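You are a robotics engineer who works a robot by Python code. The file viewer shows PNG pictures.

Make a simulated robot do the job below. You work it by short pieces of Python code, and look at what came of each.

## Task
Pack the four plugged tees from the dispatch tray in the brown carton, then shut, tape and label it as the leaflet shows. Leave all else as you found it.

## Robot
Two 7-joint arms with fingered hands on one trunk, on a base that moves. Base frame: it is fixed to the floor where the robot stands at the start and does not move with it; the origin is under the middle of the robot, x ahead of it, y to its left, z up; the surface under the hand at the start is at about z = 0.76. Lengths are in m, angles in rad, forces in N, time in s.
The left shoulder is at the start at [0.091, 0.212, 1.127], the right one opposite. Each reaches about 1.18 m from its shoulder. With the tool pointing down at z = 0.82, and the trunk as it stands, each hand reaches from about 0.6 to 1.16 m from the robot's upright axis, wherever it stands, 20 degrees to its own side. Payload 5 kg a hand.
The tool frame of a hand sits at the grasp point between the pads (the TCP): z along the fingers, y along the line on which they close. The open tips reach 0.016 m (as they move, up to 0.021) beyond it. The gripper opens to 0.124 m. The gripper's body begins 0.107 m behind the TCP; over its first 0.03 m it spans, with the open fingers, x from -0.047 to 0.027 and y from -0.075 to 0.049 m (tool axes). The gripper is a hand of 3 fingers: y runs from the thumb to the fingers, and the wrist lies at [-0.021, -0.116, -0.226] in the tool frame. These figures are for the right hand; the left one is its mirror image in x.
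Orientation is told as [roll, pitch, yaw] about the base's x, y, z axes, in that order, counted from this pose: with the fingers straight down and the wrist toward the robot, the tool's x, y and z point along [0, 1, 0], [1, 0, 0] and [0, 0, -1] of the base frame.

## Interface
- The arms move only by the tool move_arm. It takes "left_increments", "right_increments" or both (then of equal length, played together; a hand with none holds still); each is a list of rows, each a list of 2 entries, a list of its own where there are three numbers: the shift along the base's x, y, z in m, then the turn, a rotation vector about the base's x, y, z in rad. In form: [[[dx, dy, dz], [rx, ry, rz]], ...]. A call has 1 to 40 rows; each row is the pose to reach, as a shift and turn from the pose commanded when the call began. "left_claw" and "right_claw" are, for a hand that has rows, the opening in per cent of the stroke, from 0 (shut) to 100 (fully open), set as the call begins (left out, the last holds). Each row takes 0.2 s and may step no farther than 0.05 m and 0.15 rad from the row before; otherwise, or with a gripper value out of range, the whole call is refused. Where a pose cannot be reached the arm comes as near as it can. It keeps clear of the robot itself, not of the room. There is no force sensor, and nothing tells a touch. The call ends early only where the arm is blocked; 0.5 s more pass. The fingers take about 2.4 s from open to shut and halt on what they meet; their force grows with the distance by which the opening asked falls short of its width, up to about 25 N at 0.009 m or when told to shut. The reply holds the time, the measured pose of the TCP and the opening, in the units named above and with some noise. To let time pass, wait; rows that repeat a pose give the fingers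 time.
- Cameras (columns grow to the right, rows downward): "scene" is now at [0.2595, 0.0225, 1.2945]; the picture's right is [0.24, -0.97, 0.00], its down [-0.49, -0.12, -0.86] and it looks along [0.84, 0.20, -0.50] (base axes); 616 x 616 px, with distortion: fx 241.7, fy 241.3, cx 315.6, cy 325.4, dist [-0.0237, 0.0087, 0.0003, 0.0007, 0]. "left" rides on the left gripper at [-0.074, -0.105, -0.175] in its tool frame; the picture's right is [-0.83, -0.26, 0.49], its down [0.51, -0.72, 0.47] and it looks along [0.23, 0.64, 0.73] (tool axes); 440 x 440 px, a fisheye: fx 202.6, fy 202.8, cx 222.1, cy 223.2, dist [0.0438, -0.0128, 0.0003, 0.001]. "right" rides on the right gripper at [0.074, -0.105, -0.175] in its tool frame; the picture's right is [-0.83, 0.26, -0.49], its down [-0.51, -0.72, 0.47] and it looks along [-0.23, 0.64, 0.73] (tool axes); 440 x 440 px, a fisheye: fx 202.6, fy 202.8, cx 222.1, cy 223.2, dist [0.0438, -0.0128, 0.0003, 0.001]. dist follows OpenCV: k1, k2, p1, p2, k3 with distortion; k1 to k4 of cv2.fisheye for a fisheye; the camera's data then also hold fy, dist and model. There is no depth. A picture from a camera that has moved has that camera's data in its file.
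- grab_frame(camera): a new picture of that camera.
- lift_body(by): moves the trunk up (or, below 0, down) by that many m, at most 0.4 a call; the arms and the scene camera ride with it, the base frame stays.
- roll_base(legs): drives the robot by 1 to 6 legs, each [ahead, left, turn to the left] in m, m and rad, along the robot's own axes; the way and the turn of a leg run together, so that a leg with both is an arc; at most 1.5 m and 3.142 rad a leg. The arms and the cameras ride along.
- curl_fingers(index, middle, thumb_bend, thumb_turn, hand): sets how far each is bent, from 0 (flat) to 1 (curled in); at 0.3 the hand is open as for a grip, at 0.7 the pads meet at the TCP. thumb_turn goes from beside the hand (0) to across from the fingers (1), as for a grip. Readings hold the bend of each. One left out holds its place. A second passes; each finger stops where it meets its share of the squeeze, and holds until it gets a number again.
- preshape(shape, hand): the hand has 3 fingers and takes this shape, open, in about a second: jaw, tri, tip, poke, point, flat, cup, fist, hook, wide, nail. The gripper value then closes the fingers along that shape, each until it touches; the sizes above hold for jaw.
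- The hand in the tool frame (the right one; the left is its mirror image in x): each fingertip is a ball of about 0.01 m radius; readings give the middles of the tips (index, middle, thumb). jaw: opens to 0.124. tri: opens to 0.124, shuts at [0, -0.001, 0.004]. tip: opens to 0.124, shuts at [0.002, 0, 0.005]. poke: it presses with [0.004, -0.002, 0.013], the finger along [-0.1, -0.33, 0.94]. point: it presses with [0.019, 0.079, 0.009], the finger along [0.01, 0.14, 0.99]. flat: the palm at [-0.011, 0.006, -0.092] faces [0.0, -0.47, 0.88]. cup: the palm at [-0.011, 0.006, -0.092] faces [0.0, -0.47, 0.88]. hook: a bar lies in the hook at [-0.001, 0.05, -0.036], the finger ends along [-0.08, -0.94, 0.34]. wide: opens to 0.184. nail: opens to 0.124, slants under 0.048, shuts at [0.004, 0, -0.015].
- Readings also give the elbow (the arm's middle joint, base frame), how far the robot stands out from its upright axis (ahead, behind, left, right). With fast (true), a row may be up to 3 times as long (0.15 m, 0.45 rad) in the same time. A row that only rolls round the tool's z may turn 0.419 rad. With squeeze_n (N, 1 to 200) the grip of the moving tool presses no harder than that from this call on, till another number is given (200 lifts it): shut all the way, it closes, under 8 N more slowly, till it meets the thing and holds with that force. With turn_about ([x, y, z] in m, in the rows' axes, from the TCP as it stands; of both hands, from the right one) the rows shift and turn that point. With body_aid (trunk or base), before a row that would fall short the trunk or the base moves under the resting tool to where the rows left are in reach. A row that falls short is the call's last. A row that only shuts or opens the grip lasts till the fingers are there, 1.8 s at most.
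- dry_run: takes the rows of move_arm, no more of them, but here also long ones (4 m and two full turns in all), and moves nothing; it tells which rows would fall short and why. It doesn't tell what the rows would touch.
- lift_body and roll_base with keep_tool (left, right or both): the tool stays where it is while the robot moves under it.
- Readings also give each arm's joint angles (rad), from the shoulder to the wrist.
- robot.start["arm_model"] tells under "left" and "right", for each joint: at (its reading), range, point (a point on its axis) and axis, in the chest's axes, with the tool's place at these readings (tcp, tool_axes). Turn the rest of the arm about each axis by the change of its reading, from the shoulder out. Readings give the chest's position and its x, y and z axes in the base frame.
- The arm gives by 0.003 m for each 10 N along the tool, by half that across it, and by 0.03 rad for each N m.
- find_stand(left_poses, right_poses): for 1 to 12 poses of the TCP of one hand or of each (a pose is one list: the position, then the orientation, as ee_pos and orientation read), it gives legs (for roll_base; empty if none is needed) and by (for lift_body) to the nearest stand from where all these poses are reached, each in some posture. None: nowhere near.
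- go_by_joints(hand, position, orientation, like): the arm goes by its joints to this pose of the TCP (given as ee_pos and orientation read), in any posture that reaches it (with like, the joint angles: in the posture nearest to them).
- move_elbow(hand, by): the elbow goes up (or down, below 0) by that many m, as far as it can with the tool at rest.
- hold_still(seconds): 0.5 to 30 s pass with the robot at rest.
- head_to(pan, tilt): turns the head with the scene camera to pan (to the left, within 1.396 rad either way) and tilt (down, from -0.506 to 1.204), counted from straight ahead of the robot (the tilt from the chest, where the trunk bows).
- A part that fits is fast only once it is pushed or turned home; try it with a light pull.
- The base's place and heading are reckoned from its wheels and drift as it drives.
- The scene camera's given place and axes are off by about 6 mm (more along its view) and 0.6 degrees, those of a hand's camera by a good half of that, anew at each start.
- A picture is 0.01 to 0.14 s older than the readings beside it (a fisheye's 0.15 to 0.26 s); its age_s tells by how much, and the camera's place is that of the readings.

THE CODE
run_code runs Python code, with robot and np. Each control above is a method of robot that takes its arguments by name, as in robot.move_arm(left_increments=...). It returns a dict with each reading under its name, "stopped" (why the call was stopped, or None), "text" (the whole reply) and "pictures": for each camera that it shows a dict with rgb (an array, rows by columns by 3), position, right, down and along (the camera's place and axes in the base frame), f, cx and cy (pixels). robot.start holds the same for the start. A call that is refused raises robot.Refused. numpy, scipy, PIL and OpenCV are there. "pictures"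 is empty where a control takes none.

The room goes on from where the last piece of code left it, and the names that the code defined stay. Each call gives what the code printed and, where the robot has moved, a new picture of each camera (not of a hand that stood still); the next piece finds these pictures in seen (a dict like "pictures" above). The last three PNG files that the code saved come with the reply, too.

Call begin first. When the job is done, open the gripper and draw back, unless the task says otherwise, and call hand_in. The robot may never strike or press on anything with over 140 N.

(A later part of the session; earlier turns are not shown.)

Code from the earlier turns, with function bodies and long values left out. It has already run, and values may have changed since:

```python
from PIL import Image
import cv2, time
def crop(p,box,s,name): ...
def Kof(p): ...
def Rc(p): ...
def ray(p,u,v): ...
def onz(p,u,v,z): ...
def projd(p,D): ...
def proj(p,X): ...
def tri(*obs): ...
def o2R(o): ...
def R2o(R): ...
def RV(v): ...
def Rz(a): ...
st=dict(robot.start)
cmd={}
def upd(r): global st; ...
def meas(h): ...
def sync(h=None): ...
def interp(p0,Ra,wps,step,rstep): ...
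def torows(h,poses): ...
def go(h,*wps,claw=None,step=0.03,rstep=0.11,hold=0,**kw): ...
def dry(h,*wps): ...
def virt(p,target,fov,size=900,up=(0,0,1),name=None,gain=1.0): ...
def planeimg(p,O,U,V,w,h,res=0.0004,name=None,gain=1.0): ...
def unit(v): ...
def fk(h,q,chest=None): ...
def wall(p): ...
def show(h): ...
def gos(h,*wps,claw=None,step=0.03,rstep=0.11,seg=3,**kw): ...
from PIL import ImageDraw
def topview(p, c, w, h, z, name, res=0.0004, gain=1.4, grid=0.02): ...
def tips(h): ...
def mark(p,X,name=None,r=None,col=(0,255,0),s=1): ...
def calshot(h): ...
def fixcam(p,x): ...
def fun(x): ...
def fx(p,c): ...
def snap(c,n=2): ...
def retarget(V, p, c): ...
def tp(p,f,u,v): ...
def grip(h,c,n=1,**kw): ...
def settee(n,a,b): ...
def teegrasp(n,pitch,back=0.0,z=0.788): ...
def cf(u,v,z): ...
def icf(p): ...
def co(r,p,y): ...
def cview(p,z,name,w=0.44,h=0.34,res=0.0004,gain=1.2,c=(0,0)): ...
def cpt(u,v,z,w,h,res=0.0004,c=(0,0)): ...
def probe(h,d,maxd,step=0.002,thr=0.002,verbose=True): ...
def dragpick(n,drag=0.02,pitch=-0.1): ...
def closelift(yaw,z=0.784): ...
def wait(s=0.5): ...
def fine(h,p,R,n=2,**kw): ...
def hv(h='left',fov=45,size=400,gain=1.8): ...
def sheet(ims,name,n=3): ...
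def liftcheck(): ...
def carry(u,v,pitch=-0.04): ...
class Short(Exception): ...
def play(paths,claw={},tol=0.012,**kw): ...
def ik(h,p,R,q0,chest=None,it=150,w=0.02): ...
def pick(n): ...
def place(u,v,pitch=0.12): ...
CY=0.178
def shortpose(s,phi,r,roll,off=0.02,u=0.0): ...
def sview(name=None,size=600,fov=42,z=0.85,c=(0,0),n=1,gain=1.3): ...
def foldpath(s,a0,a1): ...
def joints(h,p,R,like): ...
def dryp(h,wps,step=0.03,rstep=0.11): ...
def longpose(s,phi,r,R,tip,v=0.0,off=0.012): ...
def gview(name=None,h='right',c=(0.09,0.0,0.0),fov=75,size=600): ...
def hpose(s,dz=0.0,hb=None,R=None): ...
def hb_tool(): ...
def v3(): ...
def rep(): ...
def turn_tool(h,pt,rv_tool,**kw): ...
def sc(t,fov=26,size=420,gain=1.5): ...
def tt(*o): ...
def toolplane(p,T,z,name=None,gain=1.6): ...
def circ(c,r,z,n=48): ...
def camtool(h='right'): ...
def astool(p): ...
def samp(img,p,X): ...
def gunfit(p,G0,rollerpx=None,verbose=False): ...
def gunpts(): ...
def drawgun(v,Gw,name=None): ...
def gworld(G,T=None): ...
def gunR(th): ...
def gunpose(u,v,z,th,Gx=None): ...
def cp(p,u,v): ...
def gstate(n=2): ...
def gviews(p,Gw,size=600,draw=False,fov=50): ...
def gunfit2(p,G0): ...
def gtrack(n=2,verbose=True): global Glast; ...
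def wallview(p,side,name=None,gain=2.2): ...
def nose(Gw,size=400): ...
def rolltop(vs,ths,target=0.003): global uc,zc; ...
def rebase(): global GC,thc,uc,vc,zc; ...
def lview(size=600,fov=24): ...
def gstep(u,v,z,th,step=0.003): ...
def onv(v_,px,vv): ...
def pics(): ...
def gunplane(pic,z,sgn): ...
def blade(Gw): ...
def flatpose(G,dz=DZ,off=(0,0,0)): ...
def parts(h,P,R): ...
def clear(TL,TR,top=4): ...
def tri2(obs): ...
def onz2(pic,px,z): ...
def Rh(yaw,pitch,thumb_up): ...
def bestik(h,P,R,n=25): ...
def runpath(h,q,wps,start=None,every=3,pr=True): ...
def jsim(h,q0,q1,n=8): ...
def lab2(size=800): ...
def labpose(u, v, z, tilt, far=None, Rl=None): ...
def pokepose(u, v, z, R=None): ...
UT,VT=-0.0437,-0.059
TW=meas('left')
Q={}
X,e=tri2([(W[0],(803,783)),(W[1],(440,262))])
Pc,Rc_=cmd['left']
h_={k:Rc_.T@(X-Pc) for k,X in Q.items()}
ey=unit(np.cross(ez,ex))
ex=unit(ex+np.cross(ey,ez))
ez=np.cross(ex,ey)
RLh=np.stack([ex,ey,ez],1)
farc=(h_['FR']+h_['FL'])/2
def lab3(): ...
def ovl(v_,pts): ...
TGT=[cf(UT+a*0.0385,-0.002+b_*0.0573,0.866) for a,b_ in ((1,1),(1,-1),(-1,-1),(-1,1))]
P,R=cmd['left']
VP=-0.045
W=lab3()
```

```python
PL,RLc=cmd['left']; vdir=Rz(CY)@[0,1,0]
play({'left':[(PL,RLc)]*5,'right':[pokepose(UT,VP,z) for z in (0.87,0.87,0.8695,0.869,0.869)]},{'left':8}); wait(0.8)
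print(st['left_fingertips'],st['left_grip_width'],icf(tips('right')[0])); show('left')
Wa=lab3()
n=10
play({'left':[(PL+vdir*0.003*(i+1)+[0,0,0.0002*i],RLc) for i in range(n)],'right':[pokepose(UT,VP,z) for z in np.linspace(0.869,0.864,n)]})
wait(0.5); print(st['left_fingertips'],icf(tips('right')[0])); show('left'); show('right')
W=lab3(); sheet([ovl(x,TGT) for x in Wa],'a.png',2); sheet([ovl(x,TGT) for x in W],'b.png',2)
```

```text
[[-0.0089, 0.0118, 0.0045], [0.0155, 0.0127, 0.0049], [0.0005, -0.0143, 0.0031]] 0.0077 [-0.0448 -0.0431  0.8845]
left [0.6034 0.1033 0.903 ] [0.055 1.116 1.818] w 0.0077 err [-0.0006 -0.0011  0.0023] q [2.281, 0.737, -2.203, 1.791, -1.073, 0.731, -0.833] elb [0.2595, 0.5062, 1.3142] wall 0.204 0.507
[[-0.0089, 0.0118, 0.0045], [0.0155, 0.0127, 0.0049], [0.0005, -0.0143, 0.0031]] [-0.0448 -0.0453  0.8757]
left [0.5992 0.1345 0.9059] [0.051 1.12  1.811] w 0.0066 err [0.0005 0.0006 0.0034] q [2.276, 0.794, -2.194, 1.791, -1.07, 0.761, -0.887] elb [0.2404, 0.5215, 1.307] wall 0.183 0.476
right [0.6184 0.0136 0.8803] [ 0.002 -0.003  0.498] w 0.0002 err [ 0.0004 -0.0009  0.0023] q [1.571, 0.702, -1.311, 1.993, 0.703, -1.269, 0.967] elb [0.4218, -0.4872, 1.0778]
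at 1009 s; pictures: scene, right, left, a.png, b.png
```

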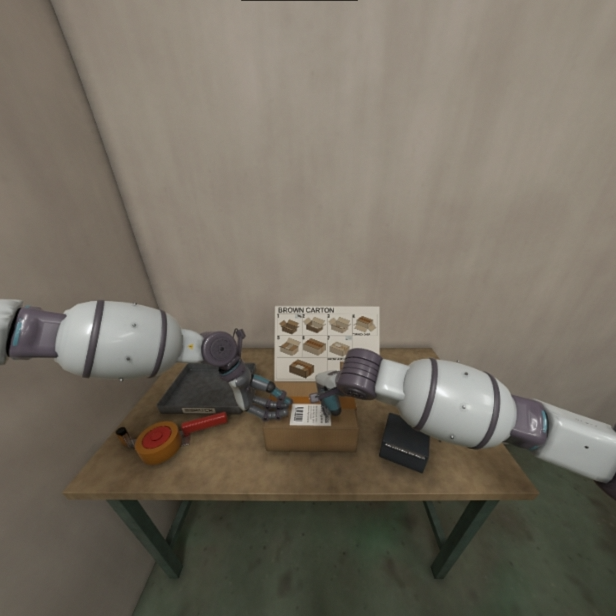

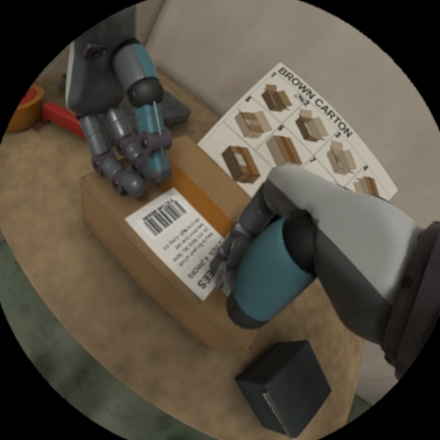

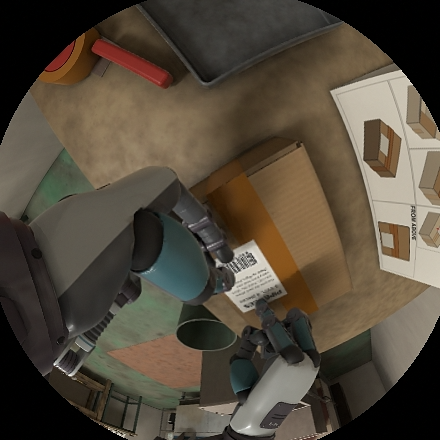

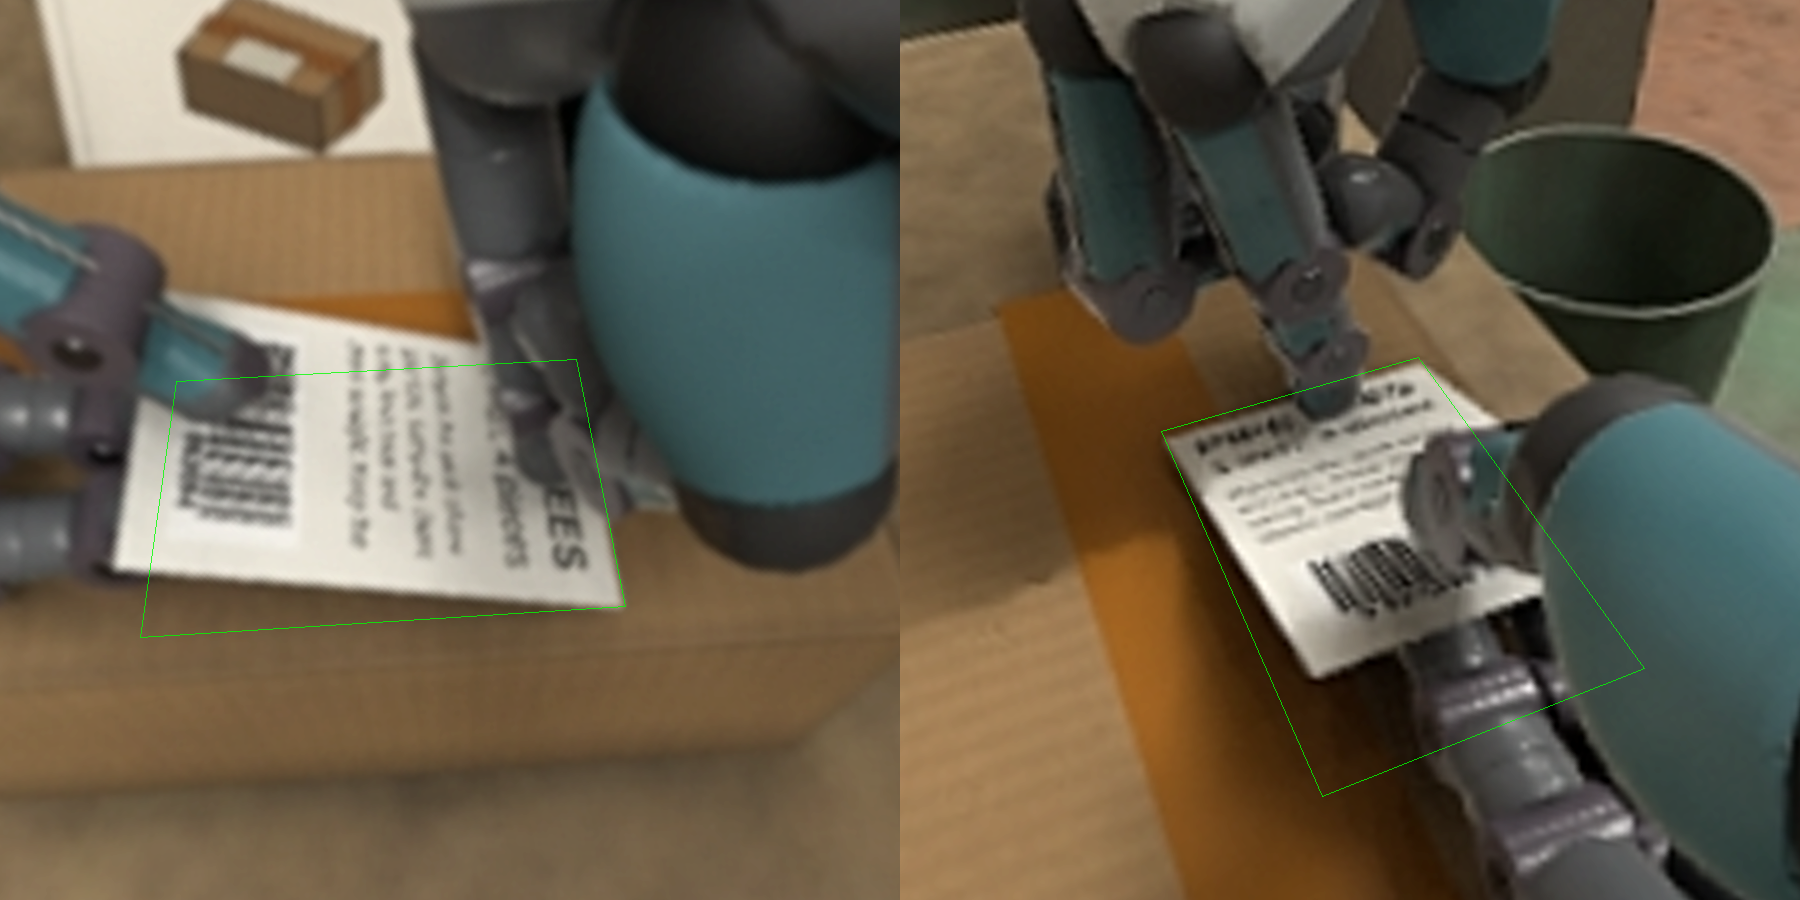

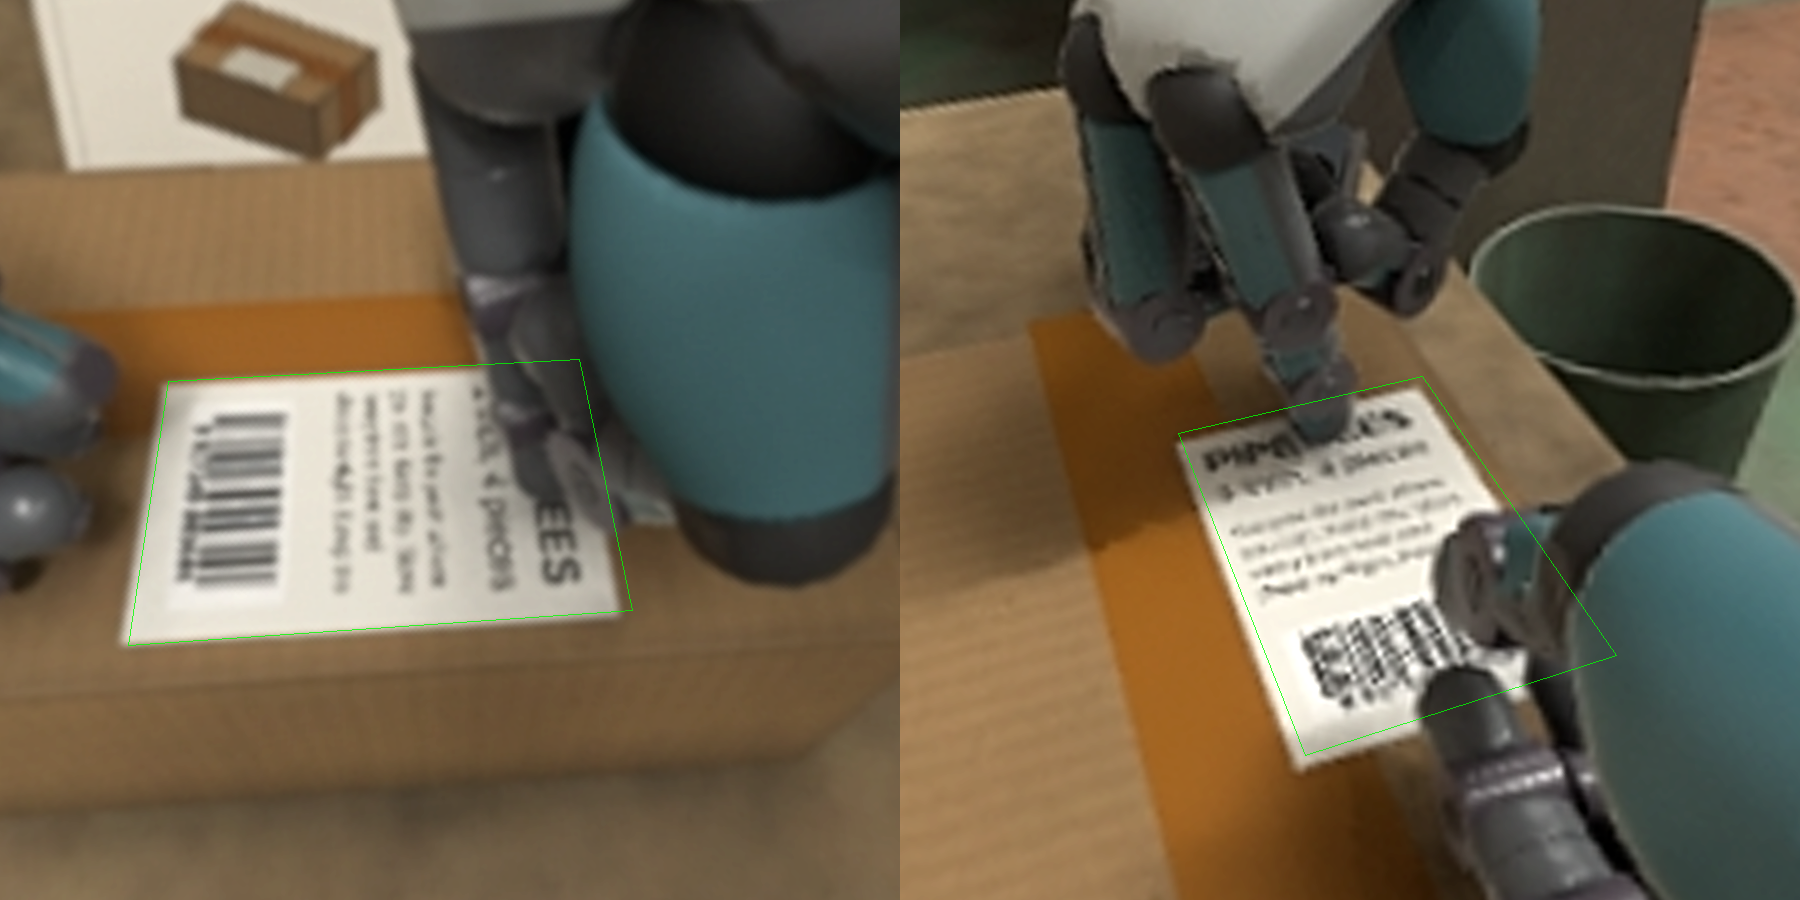

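```python
PL,RLc=cmd['left']
go('left',(PL+[0,0,0.03],RLc),(PL+[0,0,0.09]+0.01*vdir,RLc),step=0.015); show('left')
def dab(u,v,over=0.0035,z0=0.8662,hold=2):
    go('right',pokepose(u,v,0.873),step=0.02)
    go('right',pokepose(u,v,z0-over),step=0.003,hold=hold); t=tips('right')[0]
    e=meas('right')[0][2]-cmd['right'][0][2]; r=(round(u,3),round(v,3),round(t[2]-0.01,4),round(e,4))
    go('right',pokepose(u,v,0.873),step=0.012)
    return r
go('right',pokepose(UT,VP,0.8622),hold=3); print(icf(tips('right')[0]),meas('right')[0][2]-cmd['right'][0][2])
go('right',pokepose(UT,VP,0.873),step=0.012)
for v in (-0.022,0.0,0.022,0.046): print(dab(UT,v))
W=lab3(); sheet([ovl(x,TGT) for x in W],'a.png',2)
```

```text
left [0.5973 0.1429 0.9929] [0.045 1.125 1.798] w 0.0111 err [ 0.0003 -0.0008  0.0004] q [2.409, 0.838, -2.173, 1.824, -0.995, 0.873, -0.888] elb [0.2128, 0.53, 1.3461] wall 0.168 0.464
[-0.0444 -0.045   0.8756] 0.0040000000000000036
(-0.044, -0.022, np.float64(0.8658), np.float64(0.003))
(-0.044, 0.0, np.float64(0.8649), np.float64(0.0022))
(-0.044, 0.022, np.float64(0.8663), np.float64(0.0036))
(-0.044, 0.046, np.float64(0.8661), np.float64(0.003))
at 1025 s; pictures: scene, right, left, a.png
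```

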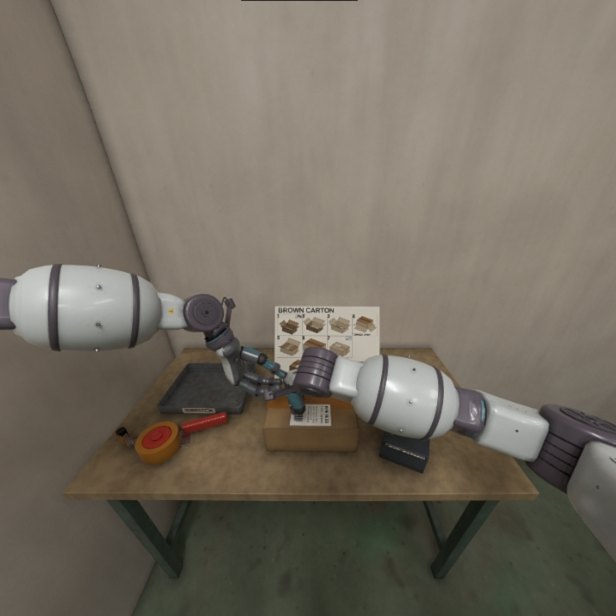

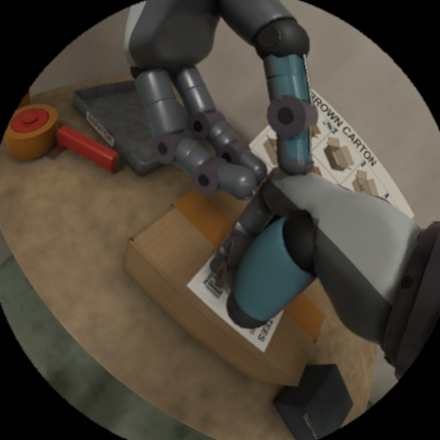

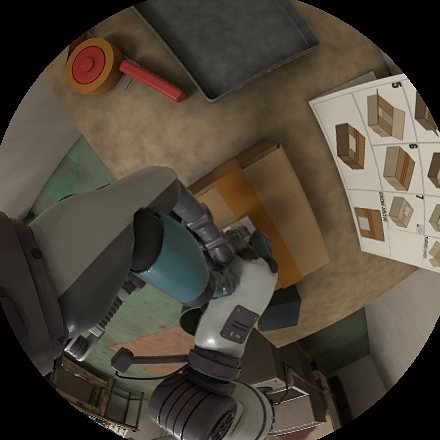

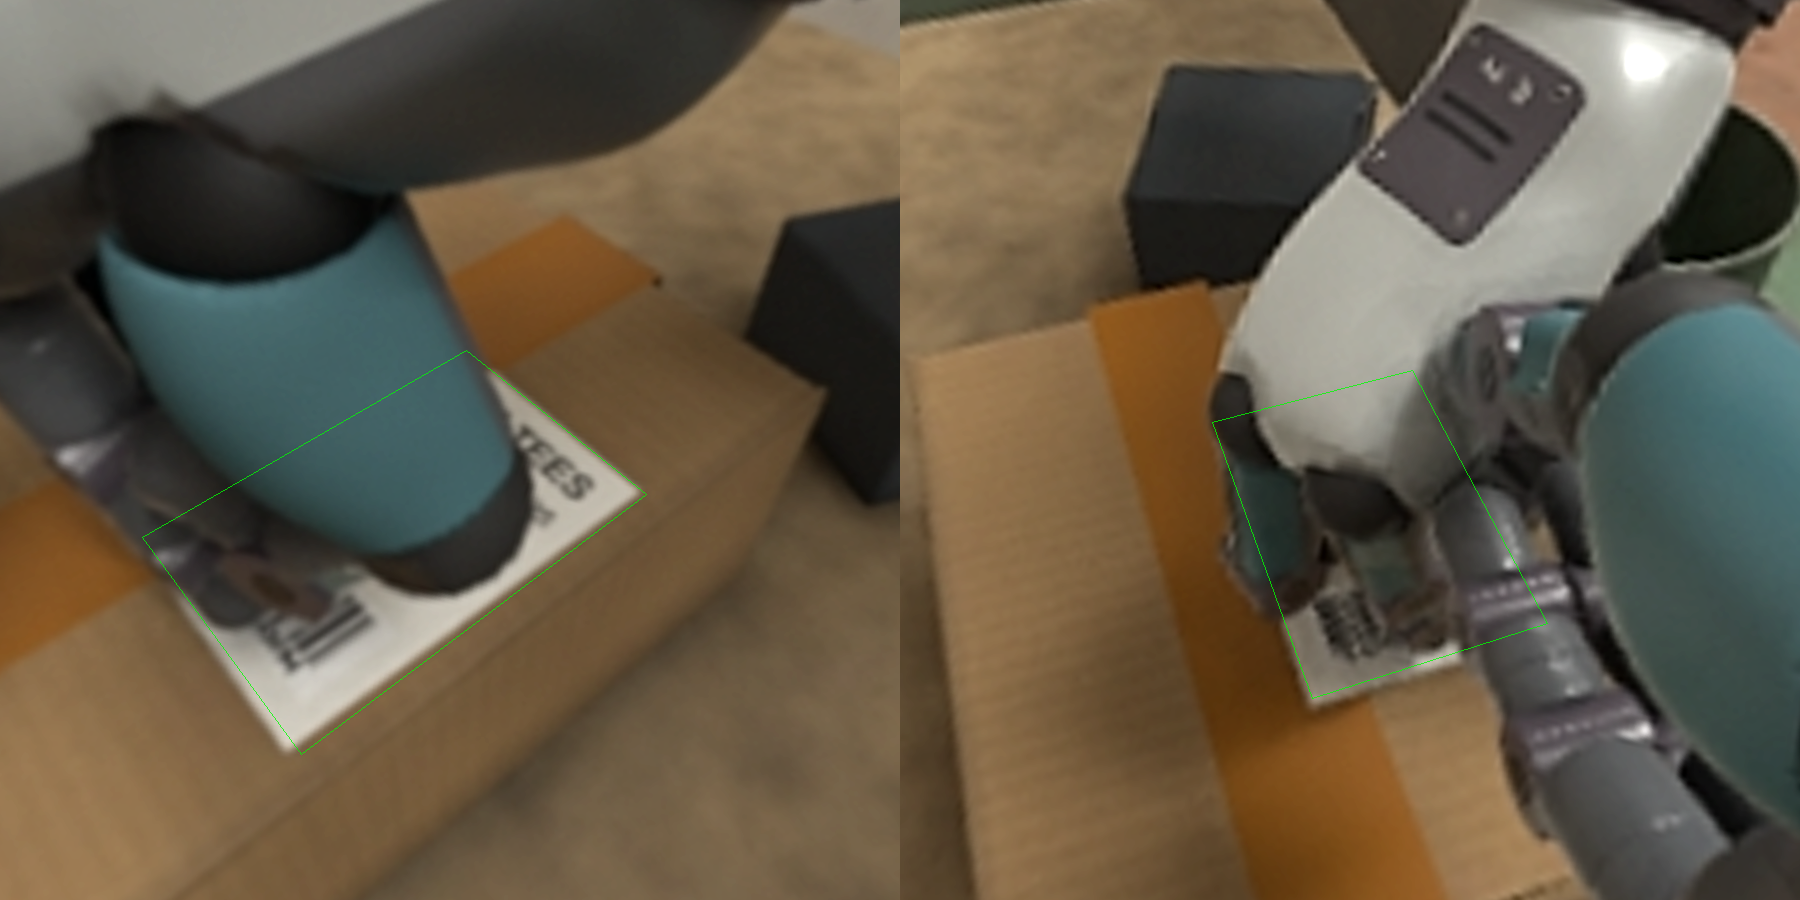

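```python
go('right',pokepose(UT,-0.02,0.885),pokepose(UT,-0.14,0.92),pokepose(0.0,-0.30,0.97),step=0.03); show('right')
q0=np.array(st['left_joint angles'])
Ppark,Rpark=np.array([0.64,0.36,1.03]),o2R([0,0,0.1])
qp,e,pts=ik('left',Ppark,Rpark,[1.2,0.55,-0.25,1.8,0.6,-1.7,0.24]); print(qp.round(2),e)
def jsim2(h,qs,n=5):
    for a,b_ in zip(qs[:-1],qs[1:]):
        for t in np.linspace(0,1,n+1):
            P,R,pts,ax=fk(h,a+(b_-a)*t); print('  %.1f'%t,icf(P).round(2),'z',R[:,2].round(2),'elb',pts[3].round(2),'wall %.2f'%wall(pts[3]),'wr',pts[6].round(2))
        print()
jsim2('left',[q0,qp],8)
qm=(q0+qp)/2+[0.1,-0.2,0,0.05,0,0,0]
jsim2('left',[q0,qm,qp],4)
```

```text
right [ 0.7066 -0.2279  0.9821] [ 0.003 -0.003  0.501] w 0.0002 err [ 0.0005  0.0009 -0.0019] q [1.66, 1.105, -1.168, 1.909, 1.14, -1.1, 0.497] elb [0.3292, -0.6385, 1.1625] 
[ 1.2   0.57 -0.23  1.84  0.63 -1.74  0.29] 3.621942456195516e-06
  0.0 [-0.04  0.08  0.99] z [ 0.16 -0.89 -0.43] elb [0.21 0.53 1.34] wall 0.17 wr [0.56 0.27 1.14]
  0.1 [ 0.   -0.04  1.09] z [ 0.41 -0.91  0.02] elb [0.24 0.52 1.3 ] wall 0.18 wr [0.58 0.2  1.18]
  0.2 [ 0.05 -0.08  1.21] z [ 0.64 -0.67  0.39] elb [0.26 0.51 1.26] wall 0.19 wr [0.59 0.15 1.22]
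  0.4 [ 0.11 -0.06  1.3 ] z [ 0.82 -0.24  0.52] elb [0.27 0.5  1.21] wall 0.21 wr [0.61 0.14 1.26]
  0.5 [0.16 0.02 1.32] z [0.92 0.2  0.35] elb [0.27 0.49 1.16] wall 0.22 wr [0.62 0.16 1.28]
  0.6 [0.19 0.11 1.29] z [ 0.87  0.49 -0.06] elb [0.27 0.48 1.11] wall 0.23 wr [0.62 0.19 1.29]
  0.8 [0.18 0.19 1.21] z [ 0.67  0.52 -0.53] elb [0.25 0.47 1.06] wall 0.24 wr [0.61 0.25 1.28]
  0.9 [0.13 0.25 1.11] z [ 0.35  0.33 -0.88] elb [0.23 0.46 1.01] wall 0.25 wr [0.59 0.31 1.25]
  1.0 [0.04 0.29 1.03] z [ 0.  0. -1.] elb [0.2  0.44 0.96] wall 0.25 wr [0.56 0.37 1.21]

  0.0 [-0.04  0.08  0.99] z [ 0.16 -0.89 -0.43] elb [0.21 0.53 1.34] wall 0.17 wr [0.56 0.27 1.14]
  0.2 [-0.01 -0.07  1.11] z [ 0.35 -0.94  0.01] elb [0.25 0.51 1.31] wall 0.20 wr [0.58 0.16 1.19]
  0.5 [ 0.01 -0.16  1.24] z [ 0.53 -0.75  0.4 ] elb [0.29 0.48 1.28] wall 0.23 wr [0.58 0.08 1.25]
  0.8 [ 0.03 -0.18  1.35] z [ 0.72 -0.39  0.58] elb [0.32 0.45 1.24] wall 0.27 wr [0.58 0.03 1.3 ]
  1.0 [ 0.07 -0.15  1.42] z [ 0.89 -0.01  0.45] elb [0.34 0.42 1.19] wall 0.30 wr [0.58 0.02 1.35]

  0.0 [ 0.07 -0.15  1.42] z [ 0.89 -0.01  0.45] elb [0.34 0.42 1.19] wall 0.30 wr [0.58 0.02 1.35]
  0.2 [ 0.14 -0.02  1.37] z [0.94 0.33 0.02] elb [0.32 0.43 1.13] wall 0.29 wr [0.6  0.09 1.35]
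  0.5 [0.17 0.11 1.26] z [ 0.76  0.43 -0.49] elb [0.29 0.43 1.07] wall 0.28 wr [0.61 0.19 1.32]
  0.8 [0.13 0.21 1.13] z [ 0.4   0.29 -0.87] elb [0.25 0.44 1.01] wall 0.27 wr [0.59 0.28 1.27]
  1.0 [0.04 0.29 1.03] z [ 0.  0. -1.] elb [0.2  0.44 0.96] wall 0.25 wr [0.56 0.37 1.21]
at 1028 s; pictures: scene, right, left
```

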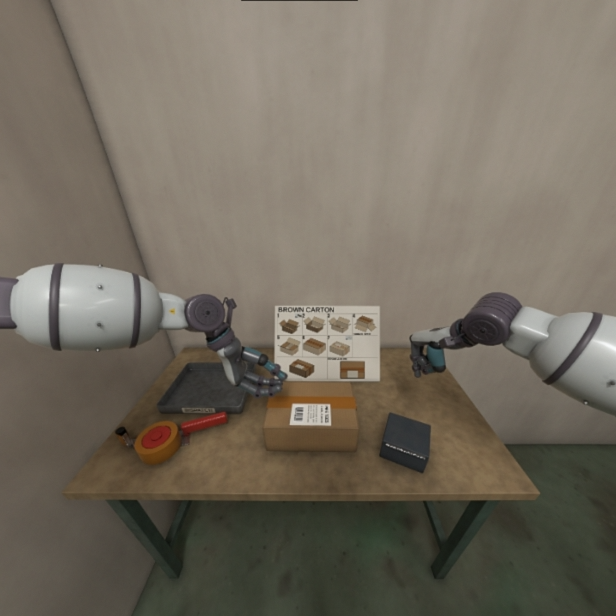

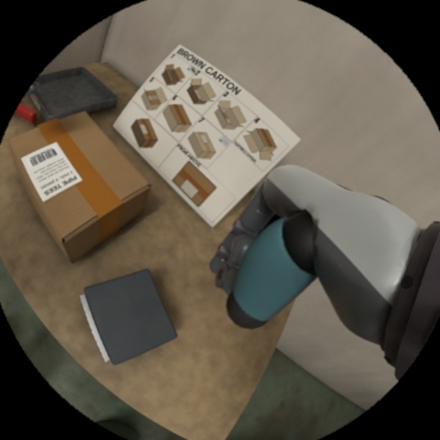

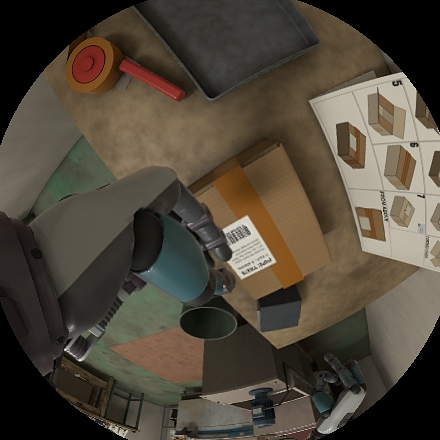

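```python
for t in (0.2,0.5,0.75,1.0):
    q=q0+(qp-q0)*t; P,R,pts,ax=fk('left',q)
    if t==1.0: P,R=Ppark,Rpark
    joints('left',P,R,q)
cmd['left']=(Ppark,Rpark)
upd(robot.preshape(shape='poke',hand='left')); wait(1.0); print(st['left_fingertips'])
s=snap('scene',4); cview(s,0.866,'a.png',w=0.36,h=0.28,res=0.0004,gain=1.3);
```

```text
left [0.6996 0.0042 1.1645] [ 2.381  1.21  -1.765] w 0.0104 err [0. 0. 0.] q [2.142, 0.791, -1.751, 1.826, -0.714, 0.37, -0.623] elb [0.2503, 0.5168, 1.2742] wall 0.189 0.545
left [0.8065 0.1142 1.3242] [ 1.922  0.035 -1.342] w 0.0104 err [0. 0. 0.] q [2.429, 0.689, -2.025, 1.834, -0.644, -0.66, 0.642] elb [0.2599, 0.484, 1.3768] wall 0.225 0.578
left [0.794  0.2868 1.209 ] [ 0.938 -0.48  -0.584] w 0.0104 err [0. 0. 0.] q [1.92, 0.838, -1.325, 1.838, 0.26, -0.981, 0.454] elb [0.2324, 0.5297, 1.213] wall 0.172 0.514
left [0.6395 0.36   1.0292] [ 0.001 -0.007  0.098] w 0.0104 err [0. 0. 0.] q [1.367, 0.864, -0.62, 1.843, 0.88, -1.494, 0.538] elb [0.1575, 0.5376, 1.0622] wall 0.154 0.381
[[-0.0055, 0.0003, 0.0041], [0.013, -0.0035, -0.0571], [-0.009, -0.0046, -0.0499]]
at 1041 s; pictures: scene, left, a.png
```

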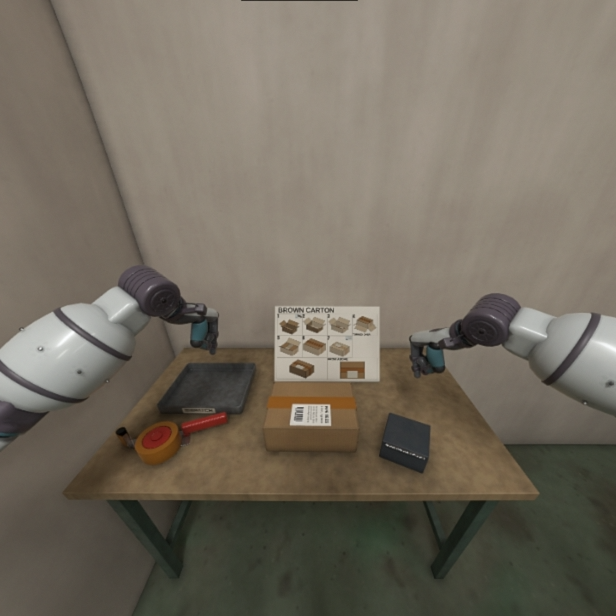

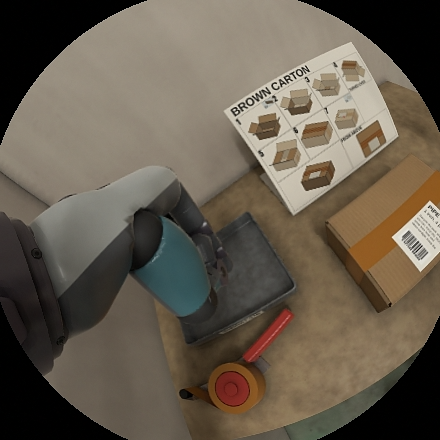

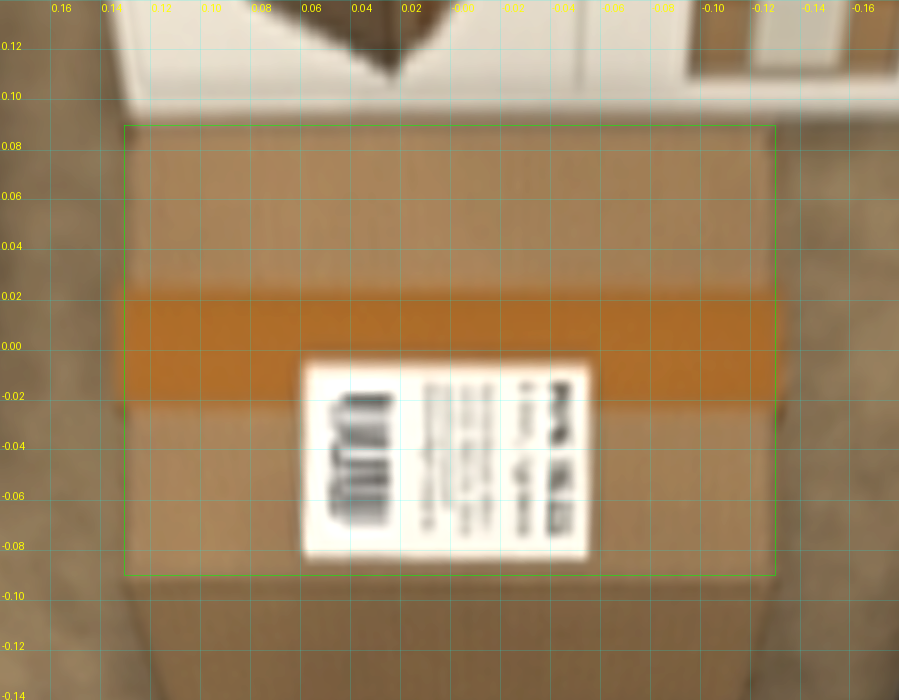

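```python
upd(robot.move_elbow(hand='left',by=-0.09)); show('left')
TIP=np.array(st['right_fingertips'][0]); print(TIP)
go('right',pokepose(-0.02,-0.12,0.92),pokepose(-0.016,-0.046,0.885),step=0.03)
vs=[-0.046,-0.022,0.001,0.024,0.048]
for i,u in enumerate((-0.015,-0.030,-0.058,-0.073)):
    print([tuple(float(x) for x in dab(u,v,hold=1)[2:]) for v in (vs if i%2==0 else vs[::-1])])
go('right',pokepose(-0.06,-0.10,0.92),step=0.03); wait(0.5)
cview(snap('right',4),0.866,'a.png',w=0.36,h=0.28,res=0.0004,gain=1.3);
```

```text
left [0.6397 0.3596 1.0293] [-0.001 -0.007  0.098] w 0.0 err [-0.0003 -0.0004 -0.0007] q [1.213, 0.637, -0.3, 1.843, 0.689, -1.686, 0.347] elb [0.1843, 0.4658, 0.9785] wall 0.229 0.381
[0.005  0.0012 0.004 ]
[(0.8677, 0.0035), (0.8649, 0.0024), (0.8664, 0.0038), (0.8663, 0.0037), (0.8659, 0.0023)]
[(0.8643, 0.0016), (0.8654, 0.0029), (0.8648, 0.0022), (0.8652, 0.0031), (0.8653, 0.0023)]
[(0.8667, 0.0041), (0.8658, 0.0034), (0.8653, 0.0029), (0.8649, 0.0025), (0.8651, 0.0027)]
[(0.8655, 0.0031), (0.8648, 0.0024), (0.8658, 0.0034), (0.866, 0.0036), (0.8657, 0.0033)]
at 1098 s; pictures: scene, right, a.png
```

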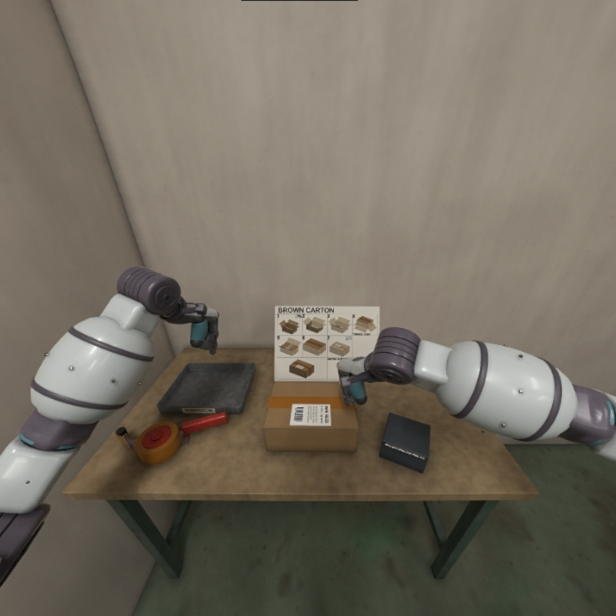

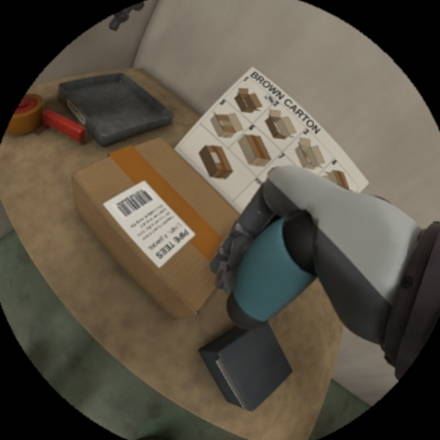

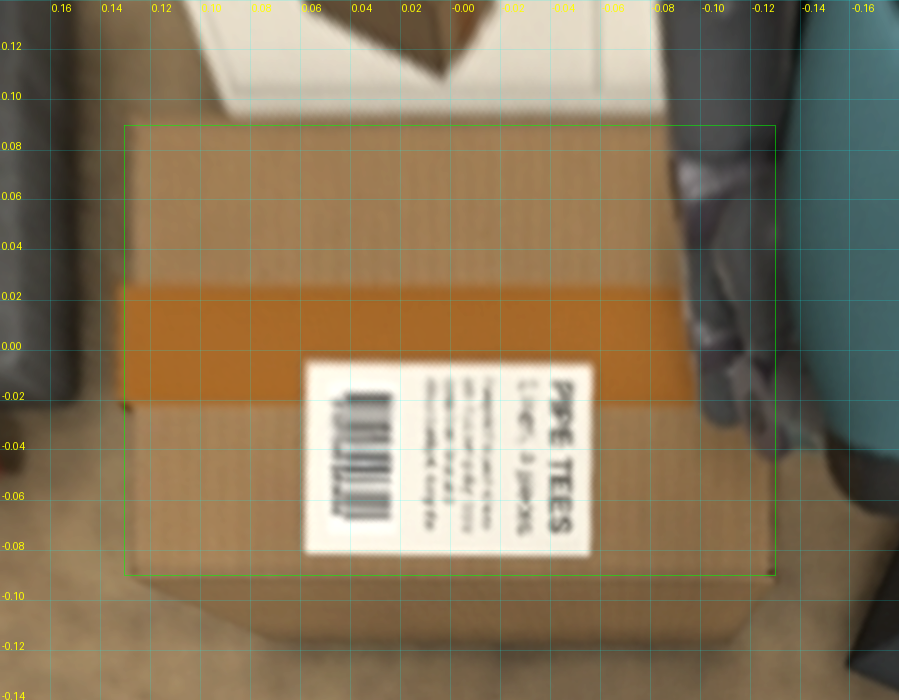

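```python
def labrect(pic):
    res=0.0002; O=cf(0.02,0.09,0.866); im=planeimg(pic,O,Rz(CY)@[0,-1,0],Rz(CY)@[-1,0,0],0.18,0.13,res,None,1.0)
    m=(im[...,2].astype(int)>0.5*(np.percentile(im[...,2],85)+np.percentile(im[...,2],15))).astype(np.uint8); m=cv2.morphologyEx(m,cv2.MORPH_CLOSE,np.ones((25,25),np.uint8))
    c=max(cv2.findContours(m,cv2.RETR_EXTERNAL,cv2.CHAIN_APPROX_SIMPLE)[0],key=cv2.contourArea); (x,y),(w,h),a=cv2.minAreaRect(c)
    return round(0.02-y*res,4),round(0.09-x*res,4),round(w*res,4),round(h*res,4),round(a,1)
go('right',pokepose(-0.06,-0.13,0.92)); wait(0.5)
print(labrect(snap('right',4)),labrect(snap('scene',4)),labrect(snap('left',4)))
def stroke(u,v0,v1,over=0.003,z0=0.8658,step=0.005):
    go('right',pokepose(u,v0,0.876),step=0.025); go('right',pokepose(u,v0,z0-over),step=0.003,hold=1)
    go('right',pokepose(u,v1,z0-over),step=step,hold=1); t=icf(tips('right')[0]); print('end',t.round(4),(meas('right')[0]-cmd['right'][0]).round(4),st['right_fingertips'][0])
    go('right',pokepose(u,v1,0.876),step=0.012)
stroke(-0.044,-0.01,-0.025,step=0.003)
go('right',pokepose(-0.06,-0.13,0.92)); wait(0.5)
print(labrect(snap('right',4)),labrect(snap('scene',4)),labrect(snap('left',4)))
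```

```text
(-0.0438, 0.0007, 0.1156, 0.0777, 0.4) (-0.0449, 0.0018, 0.1162, 0.0792, 0.6) (-0.0453, 0.0008, 0.1158, 0.0771, 0.5)
end [-0.0442 -0.0236  0.8761] [-0.0001  0.0012  0.0036] [0.0052, 0.0009, 0.0043]
(-0.0443, -0.0, 0.1153, 0.0774, 0.4) (-0.045, 0.0019, 0.1163, 0.0792, 0.5) (-0.0452, 0.001, 0.1157, 0.077, 0.7)
at 1108 s; pictures: scene, right
```

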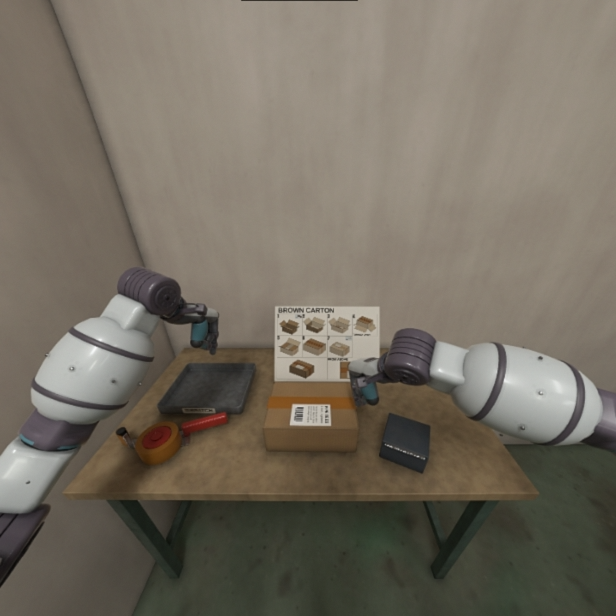

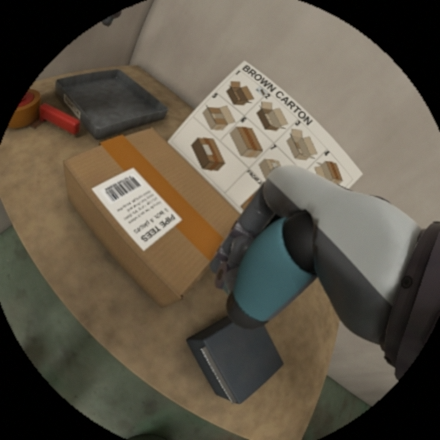

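```python
gos('left',(np.array([0.65,0.44,1.03]),o2R([0,0,0.2]))); show('left')
stroke(0.015,0.0,-0.122,z0=0.8645)
stroke(0.003,-0.065,-0.122,z0=0.8645)
stroke(-0.010,-0.065,-0.122,z0=0.8645)
stroke(0.015,-0.005,0.119,z0=0.8645)
stroke(0.003,0.066,0.119,z0=0.8645)
stroke(-0.010,0.066,0.119,z0=0.8645)
go('right',pokepose(-0.03,0.05,0.92),pokepose(-0.06,-0.13,0.92)); wait(0.5)
print(labrect(snap('right',4)),labrect(snap('scene',4)))
cview(snap('right',4),0.866,'a.png',w=0.36,h=0.28,res=0.0004,gain=1.3);
```

```text
left [0.6488 0.4408 1.0302] [-0.005  0.003  0.193] w 0.0 err [-0.0012  0.0008  0.0002] q [1.22, 0.689, -0.253, 1.73, 0.689, -1.642, 0.309] elb [0.1757, 0.4878, 0.9938] wall 0.207 0.313
end [ 0.0145 -0.1202  0.8759] [-0.0003  0.0025  0.0037] [0.0046, 0.0003, 0.0033]
end [-0.0004 -0.1222  0.8739] [-0.0001  0.0011  0.0013] [0.0049, -0.0025, 0.0029]
end [-0.0086 -0.1212  0.8754] [0.0005 0.0018 0.0043] [0.004, 0.0014, 0.0044]
end [0.016  0.1185 0.8757] [ 0.0012 -0.      0.0037] [0.0048, 0.0009, 0.0035]
end [0.0036 0.1176 0.8765] [ 0.0002 -0.0007  0.0043] [0.0042, 0.0014, 0.0033]
end [-0.0094  0.1191  0.8748] [0.0012 0.0007 0.0027] [0.0049, 0.0004, 0.0034]
(-0.0441, 0.0002, 0.1156, 0.078, 0.4) (-0.045, 0.0018, 0.1162, 0.0792, 0.6)
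at 1156 s; pictures: scene, left, a.png
```

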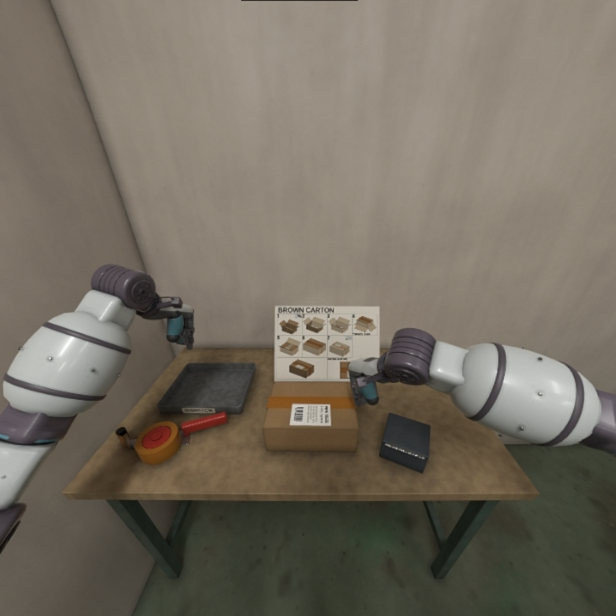

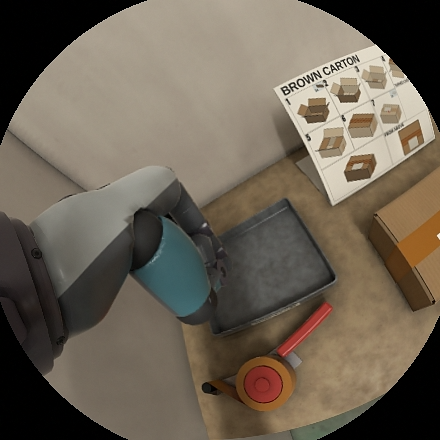

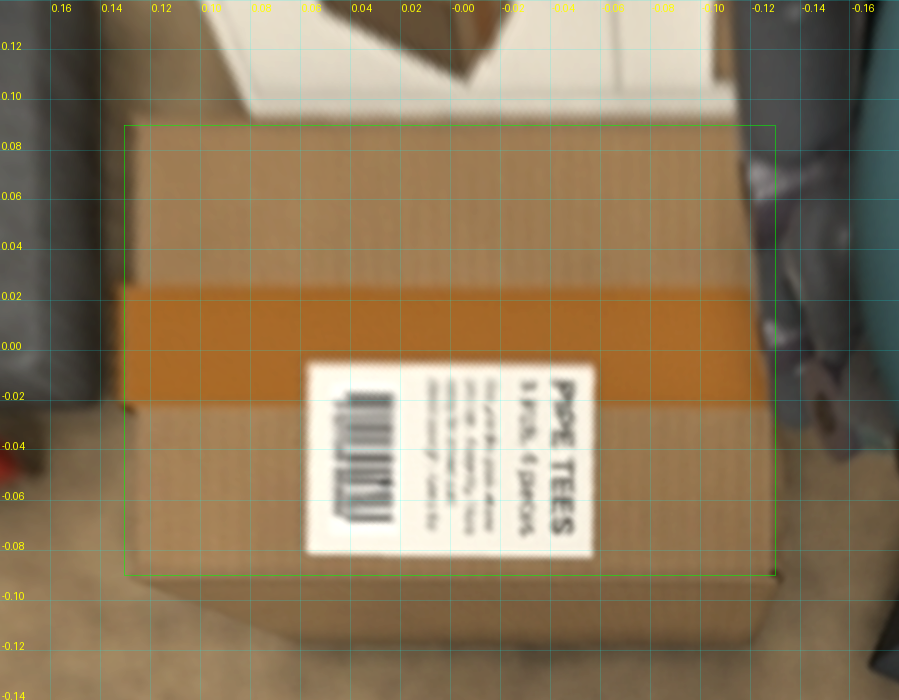

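```python
RW={'right':co(0.55,0,0),'left':co(-0.55,0,0)}; SG={'right':-1,'left':1}
def wp(h,u,d,z):  # tip centre at |v|=d
    return cf(u,SG[h]*d,z)-RW[h]@np.array(TP[h]),RW[h]
TP={h:st[h+'_fingertips'][0] for h in RW}; print(TP)
for h in RW:
    print(h); runpath(h,np.array(st[h+'_joint angles']),[wp(h,0.003,0.165,0.93),wp(h,0.003,0.152,0.855),wp(h,0.003,0.142,0.805)],start=cmd[h],every=3)
go('right',wp('right',0.003,0.165,0.93),wp('right',0.003,0.152,0.853),step=0.025)
gos('left',wp('left',0.003,0.165,0.93),wp('left',0.003,0.152,0.853),step=0.025)
wait(0.5); show('left'); show('right')
sheet([virt(snap(h,3),cf(0,SG[h]*0.14,0.84),60,700,gain=1.8)['rgb'] for h in ('left','right')],'a.png',2)
```

```text
{'right': [0.0036, 0.0011, 0.0035], 'left': [-0.004, 0.0015, 0.004]}
right
   [ 0.63 -0.08  0.93] [ 1.57  0.92 -1.2   2.07  0.88 -1.17  0.92] e 0.000 elb [ 0.38 -0.58  1.11] wall 1.29
   [ 0.67 -0.09  0.93] [ 1.46  0.98 -1.11  1.97  0.99 -0.93  1.06] e 0.000 elb [ 0.34 -0.6   1.1 ] wall 1.31
   [ 0.68 -0.08  0.86] [ 1.34  0.95 -1.11  1.88  0.92 -0.76  1.13] e 0.000 elb [ 0.33 -0.6   1.06] wall 1.30
  end [ 1.28  0.91 -1.13  1.83  0.85 -0.71  1.14] elb [ 0.33 -0.58  1.03] worst margin 0.45 err 0.000
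left
   [0.65 0.41 1.01] [ 1.17  0.66 -0.23  1.77  0.72 -1.63  0.38] e 0.000 elb [0.17 0.48 0.97] wall 0.22
   [0.63 0.31 0.96] [ 1.01  0.58 -0.18  1.87  0.81 -1.51  0.54] e 0.000 elb [0.14 0.44 0.91] wall 0.25
   [0.63 0.23 0.89] [ 0.85  0.49 -0.18  1.89  0.82 -1.34  0.58] e 0.000 elb [0.1  0.39 0.86] wall 0.28
   [0.63 0.22 0.81] [ 0.77  0.46 -0.22  1.81  0.77 -1.19  0.52] e 0.000 elb [0.07 0.37 0.84] wall 0.30
  end [ 0.77  0.46 -0.22  1.81  0.77 -1.19  0.52] elb [0.07 0.37 0.84] worst margin 0.38 err 0.000
left [0.6261 0.2263 0.8542] [-0.545  0.004  0.181] w 0.0 err [-0.0006  0.0006 -0.0001] q [0.799, 0.414, -0.14, 1.857, 0.757, -1.318, 0.501] elb [0.0929, 0.3592, 0.839] wall 0.317 0.407
right [ 0.6829 -0.0821  0.8543] [0.55  0.002 0.176] w 0.0002 err [0.0001 0.0016 0.0002] q [1.33, 0.944, -1.108, 1.869, 0.911, -0.764, 1.131] elb [0.3288, -0.5901, 1.0569]
at 1164 s; pictures: scene, right, left, a.png
```

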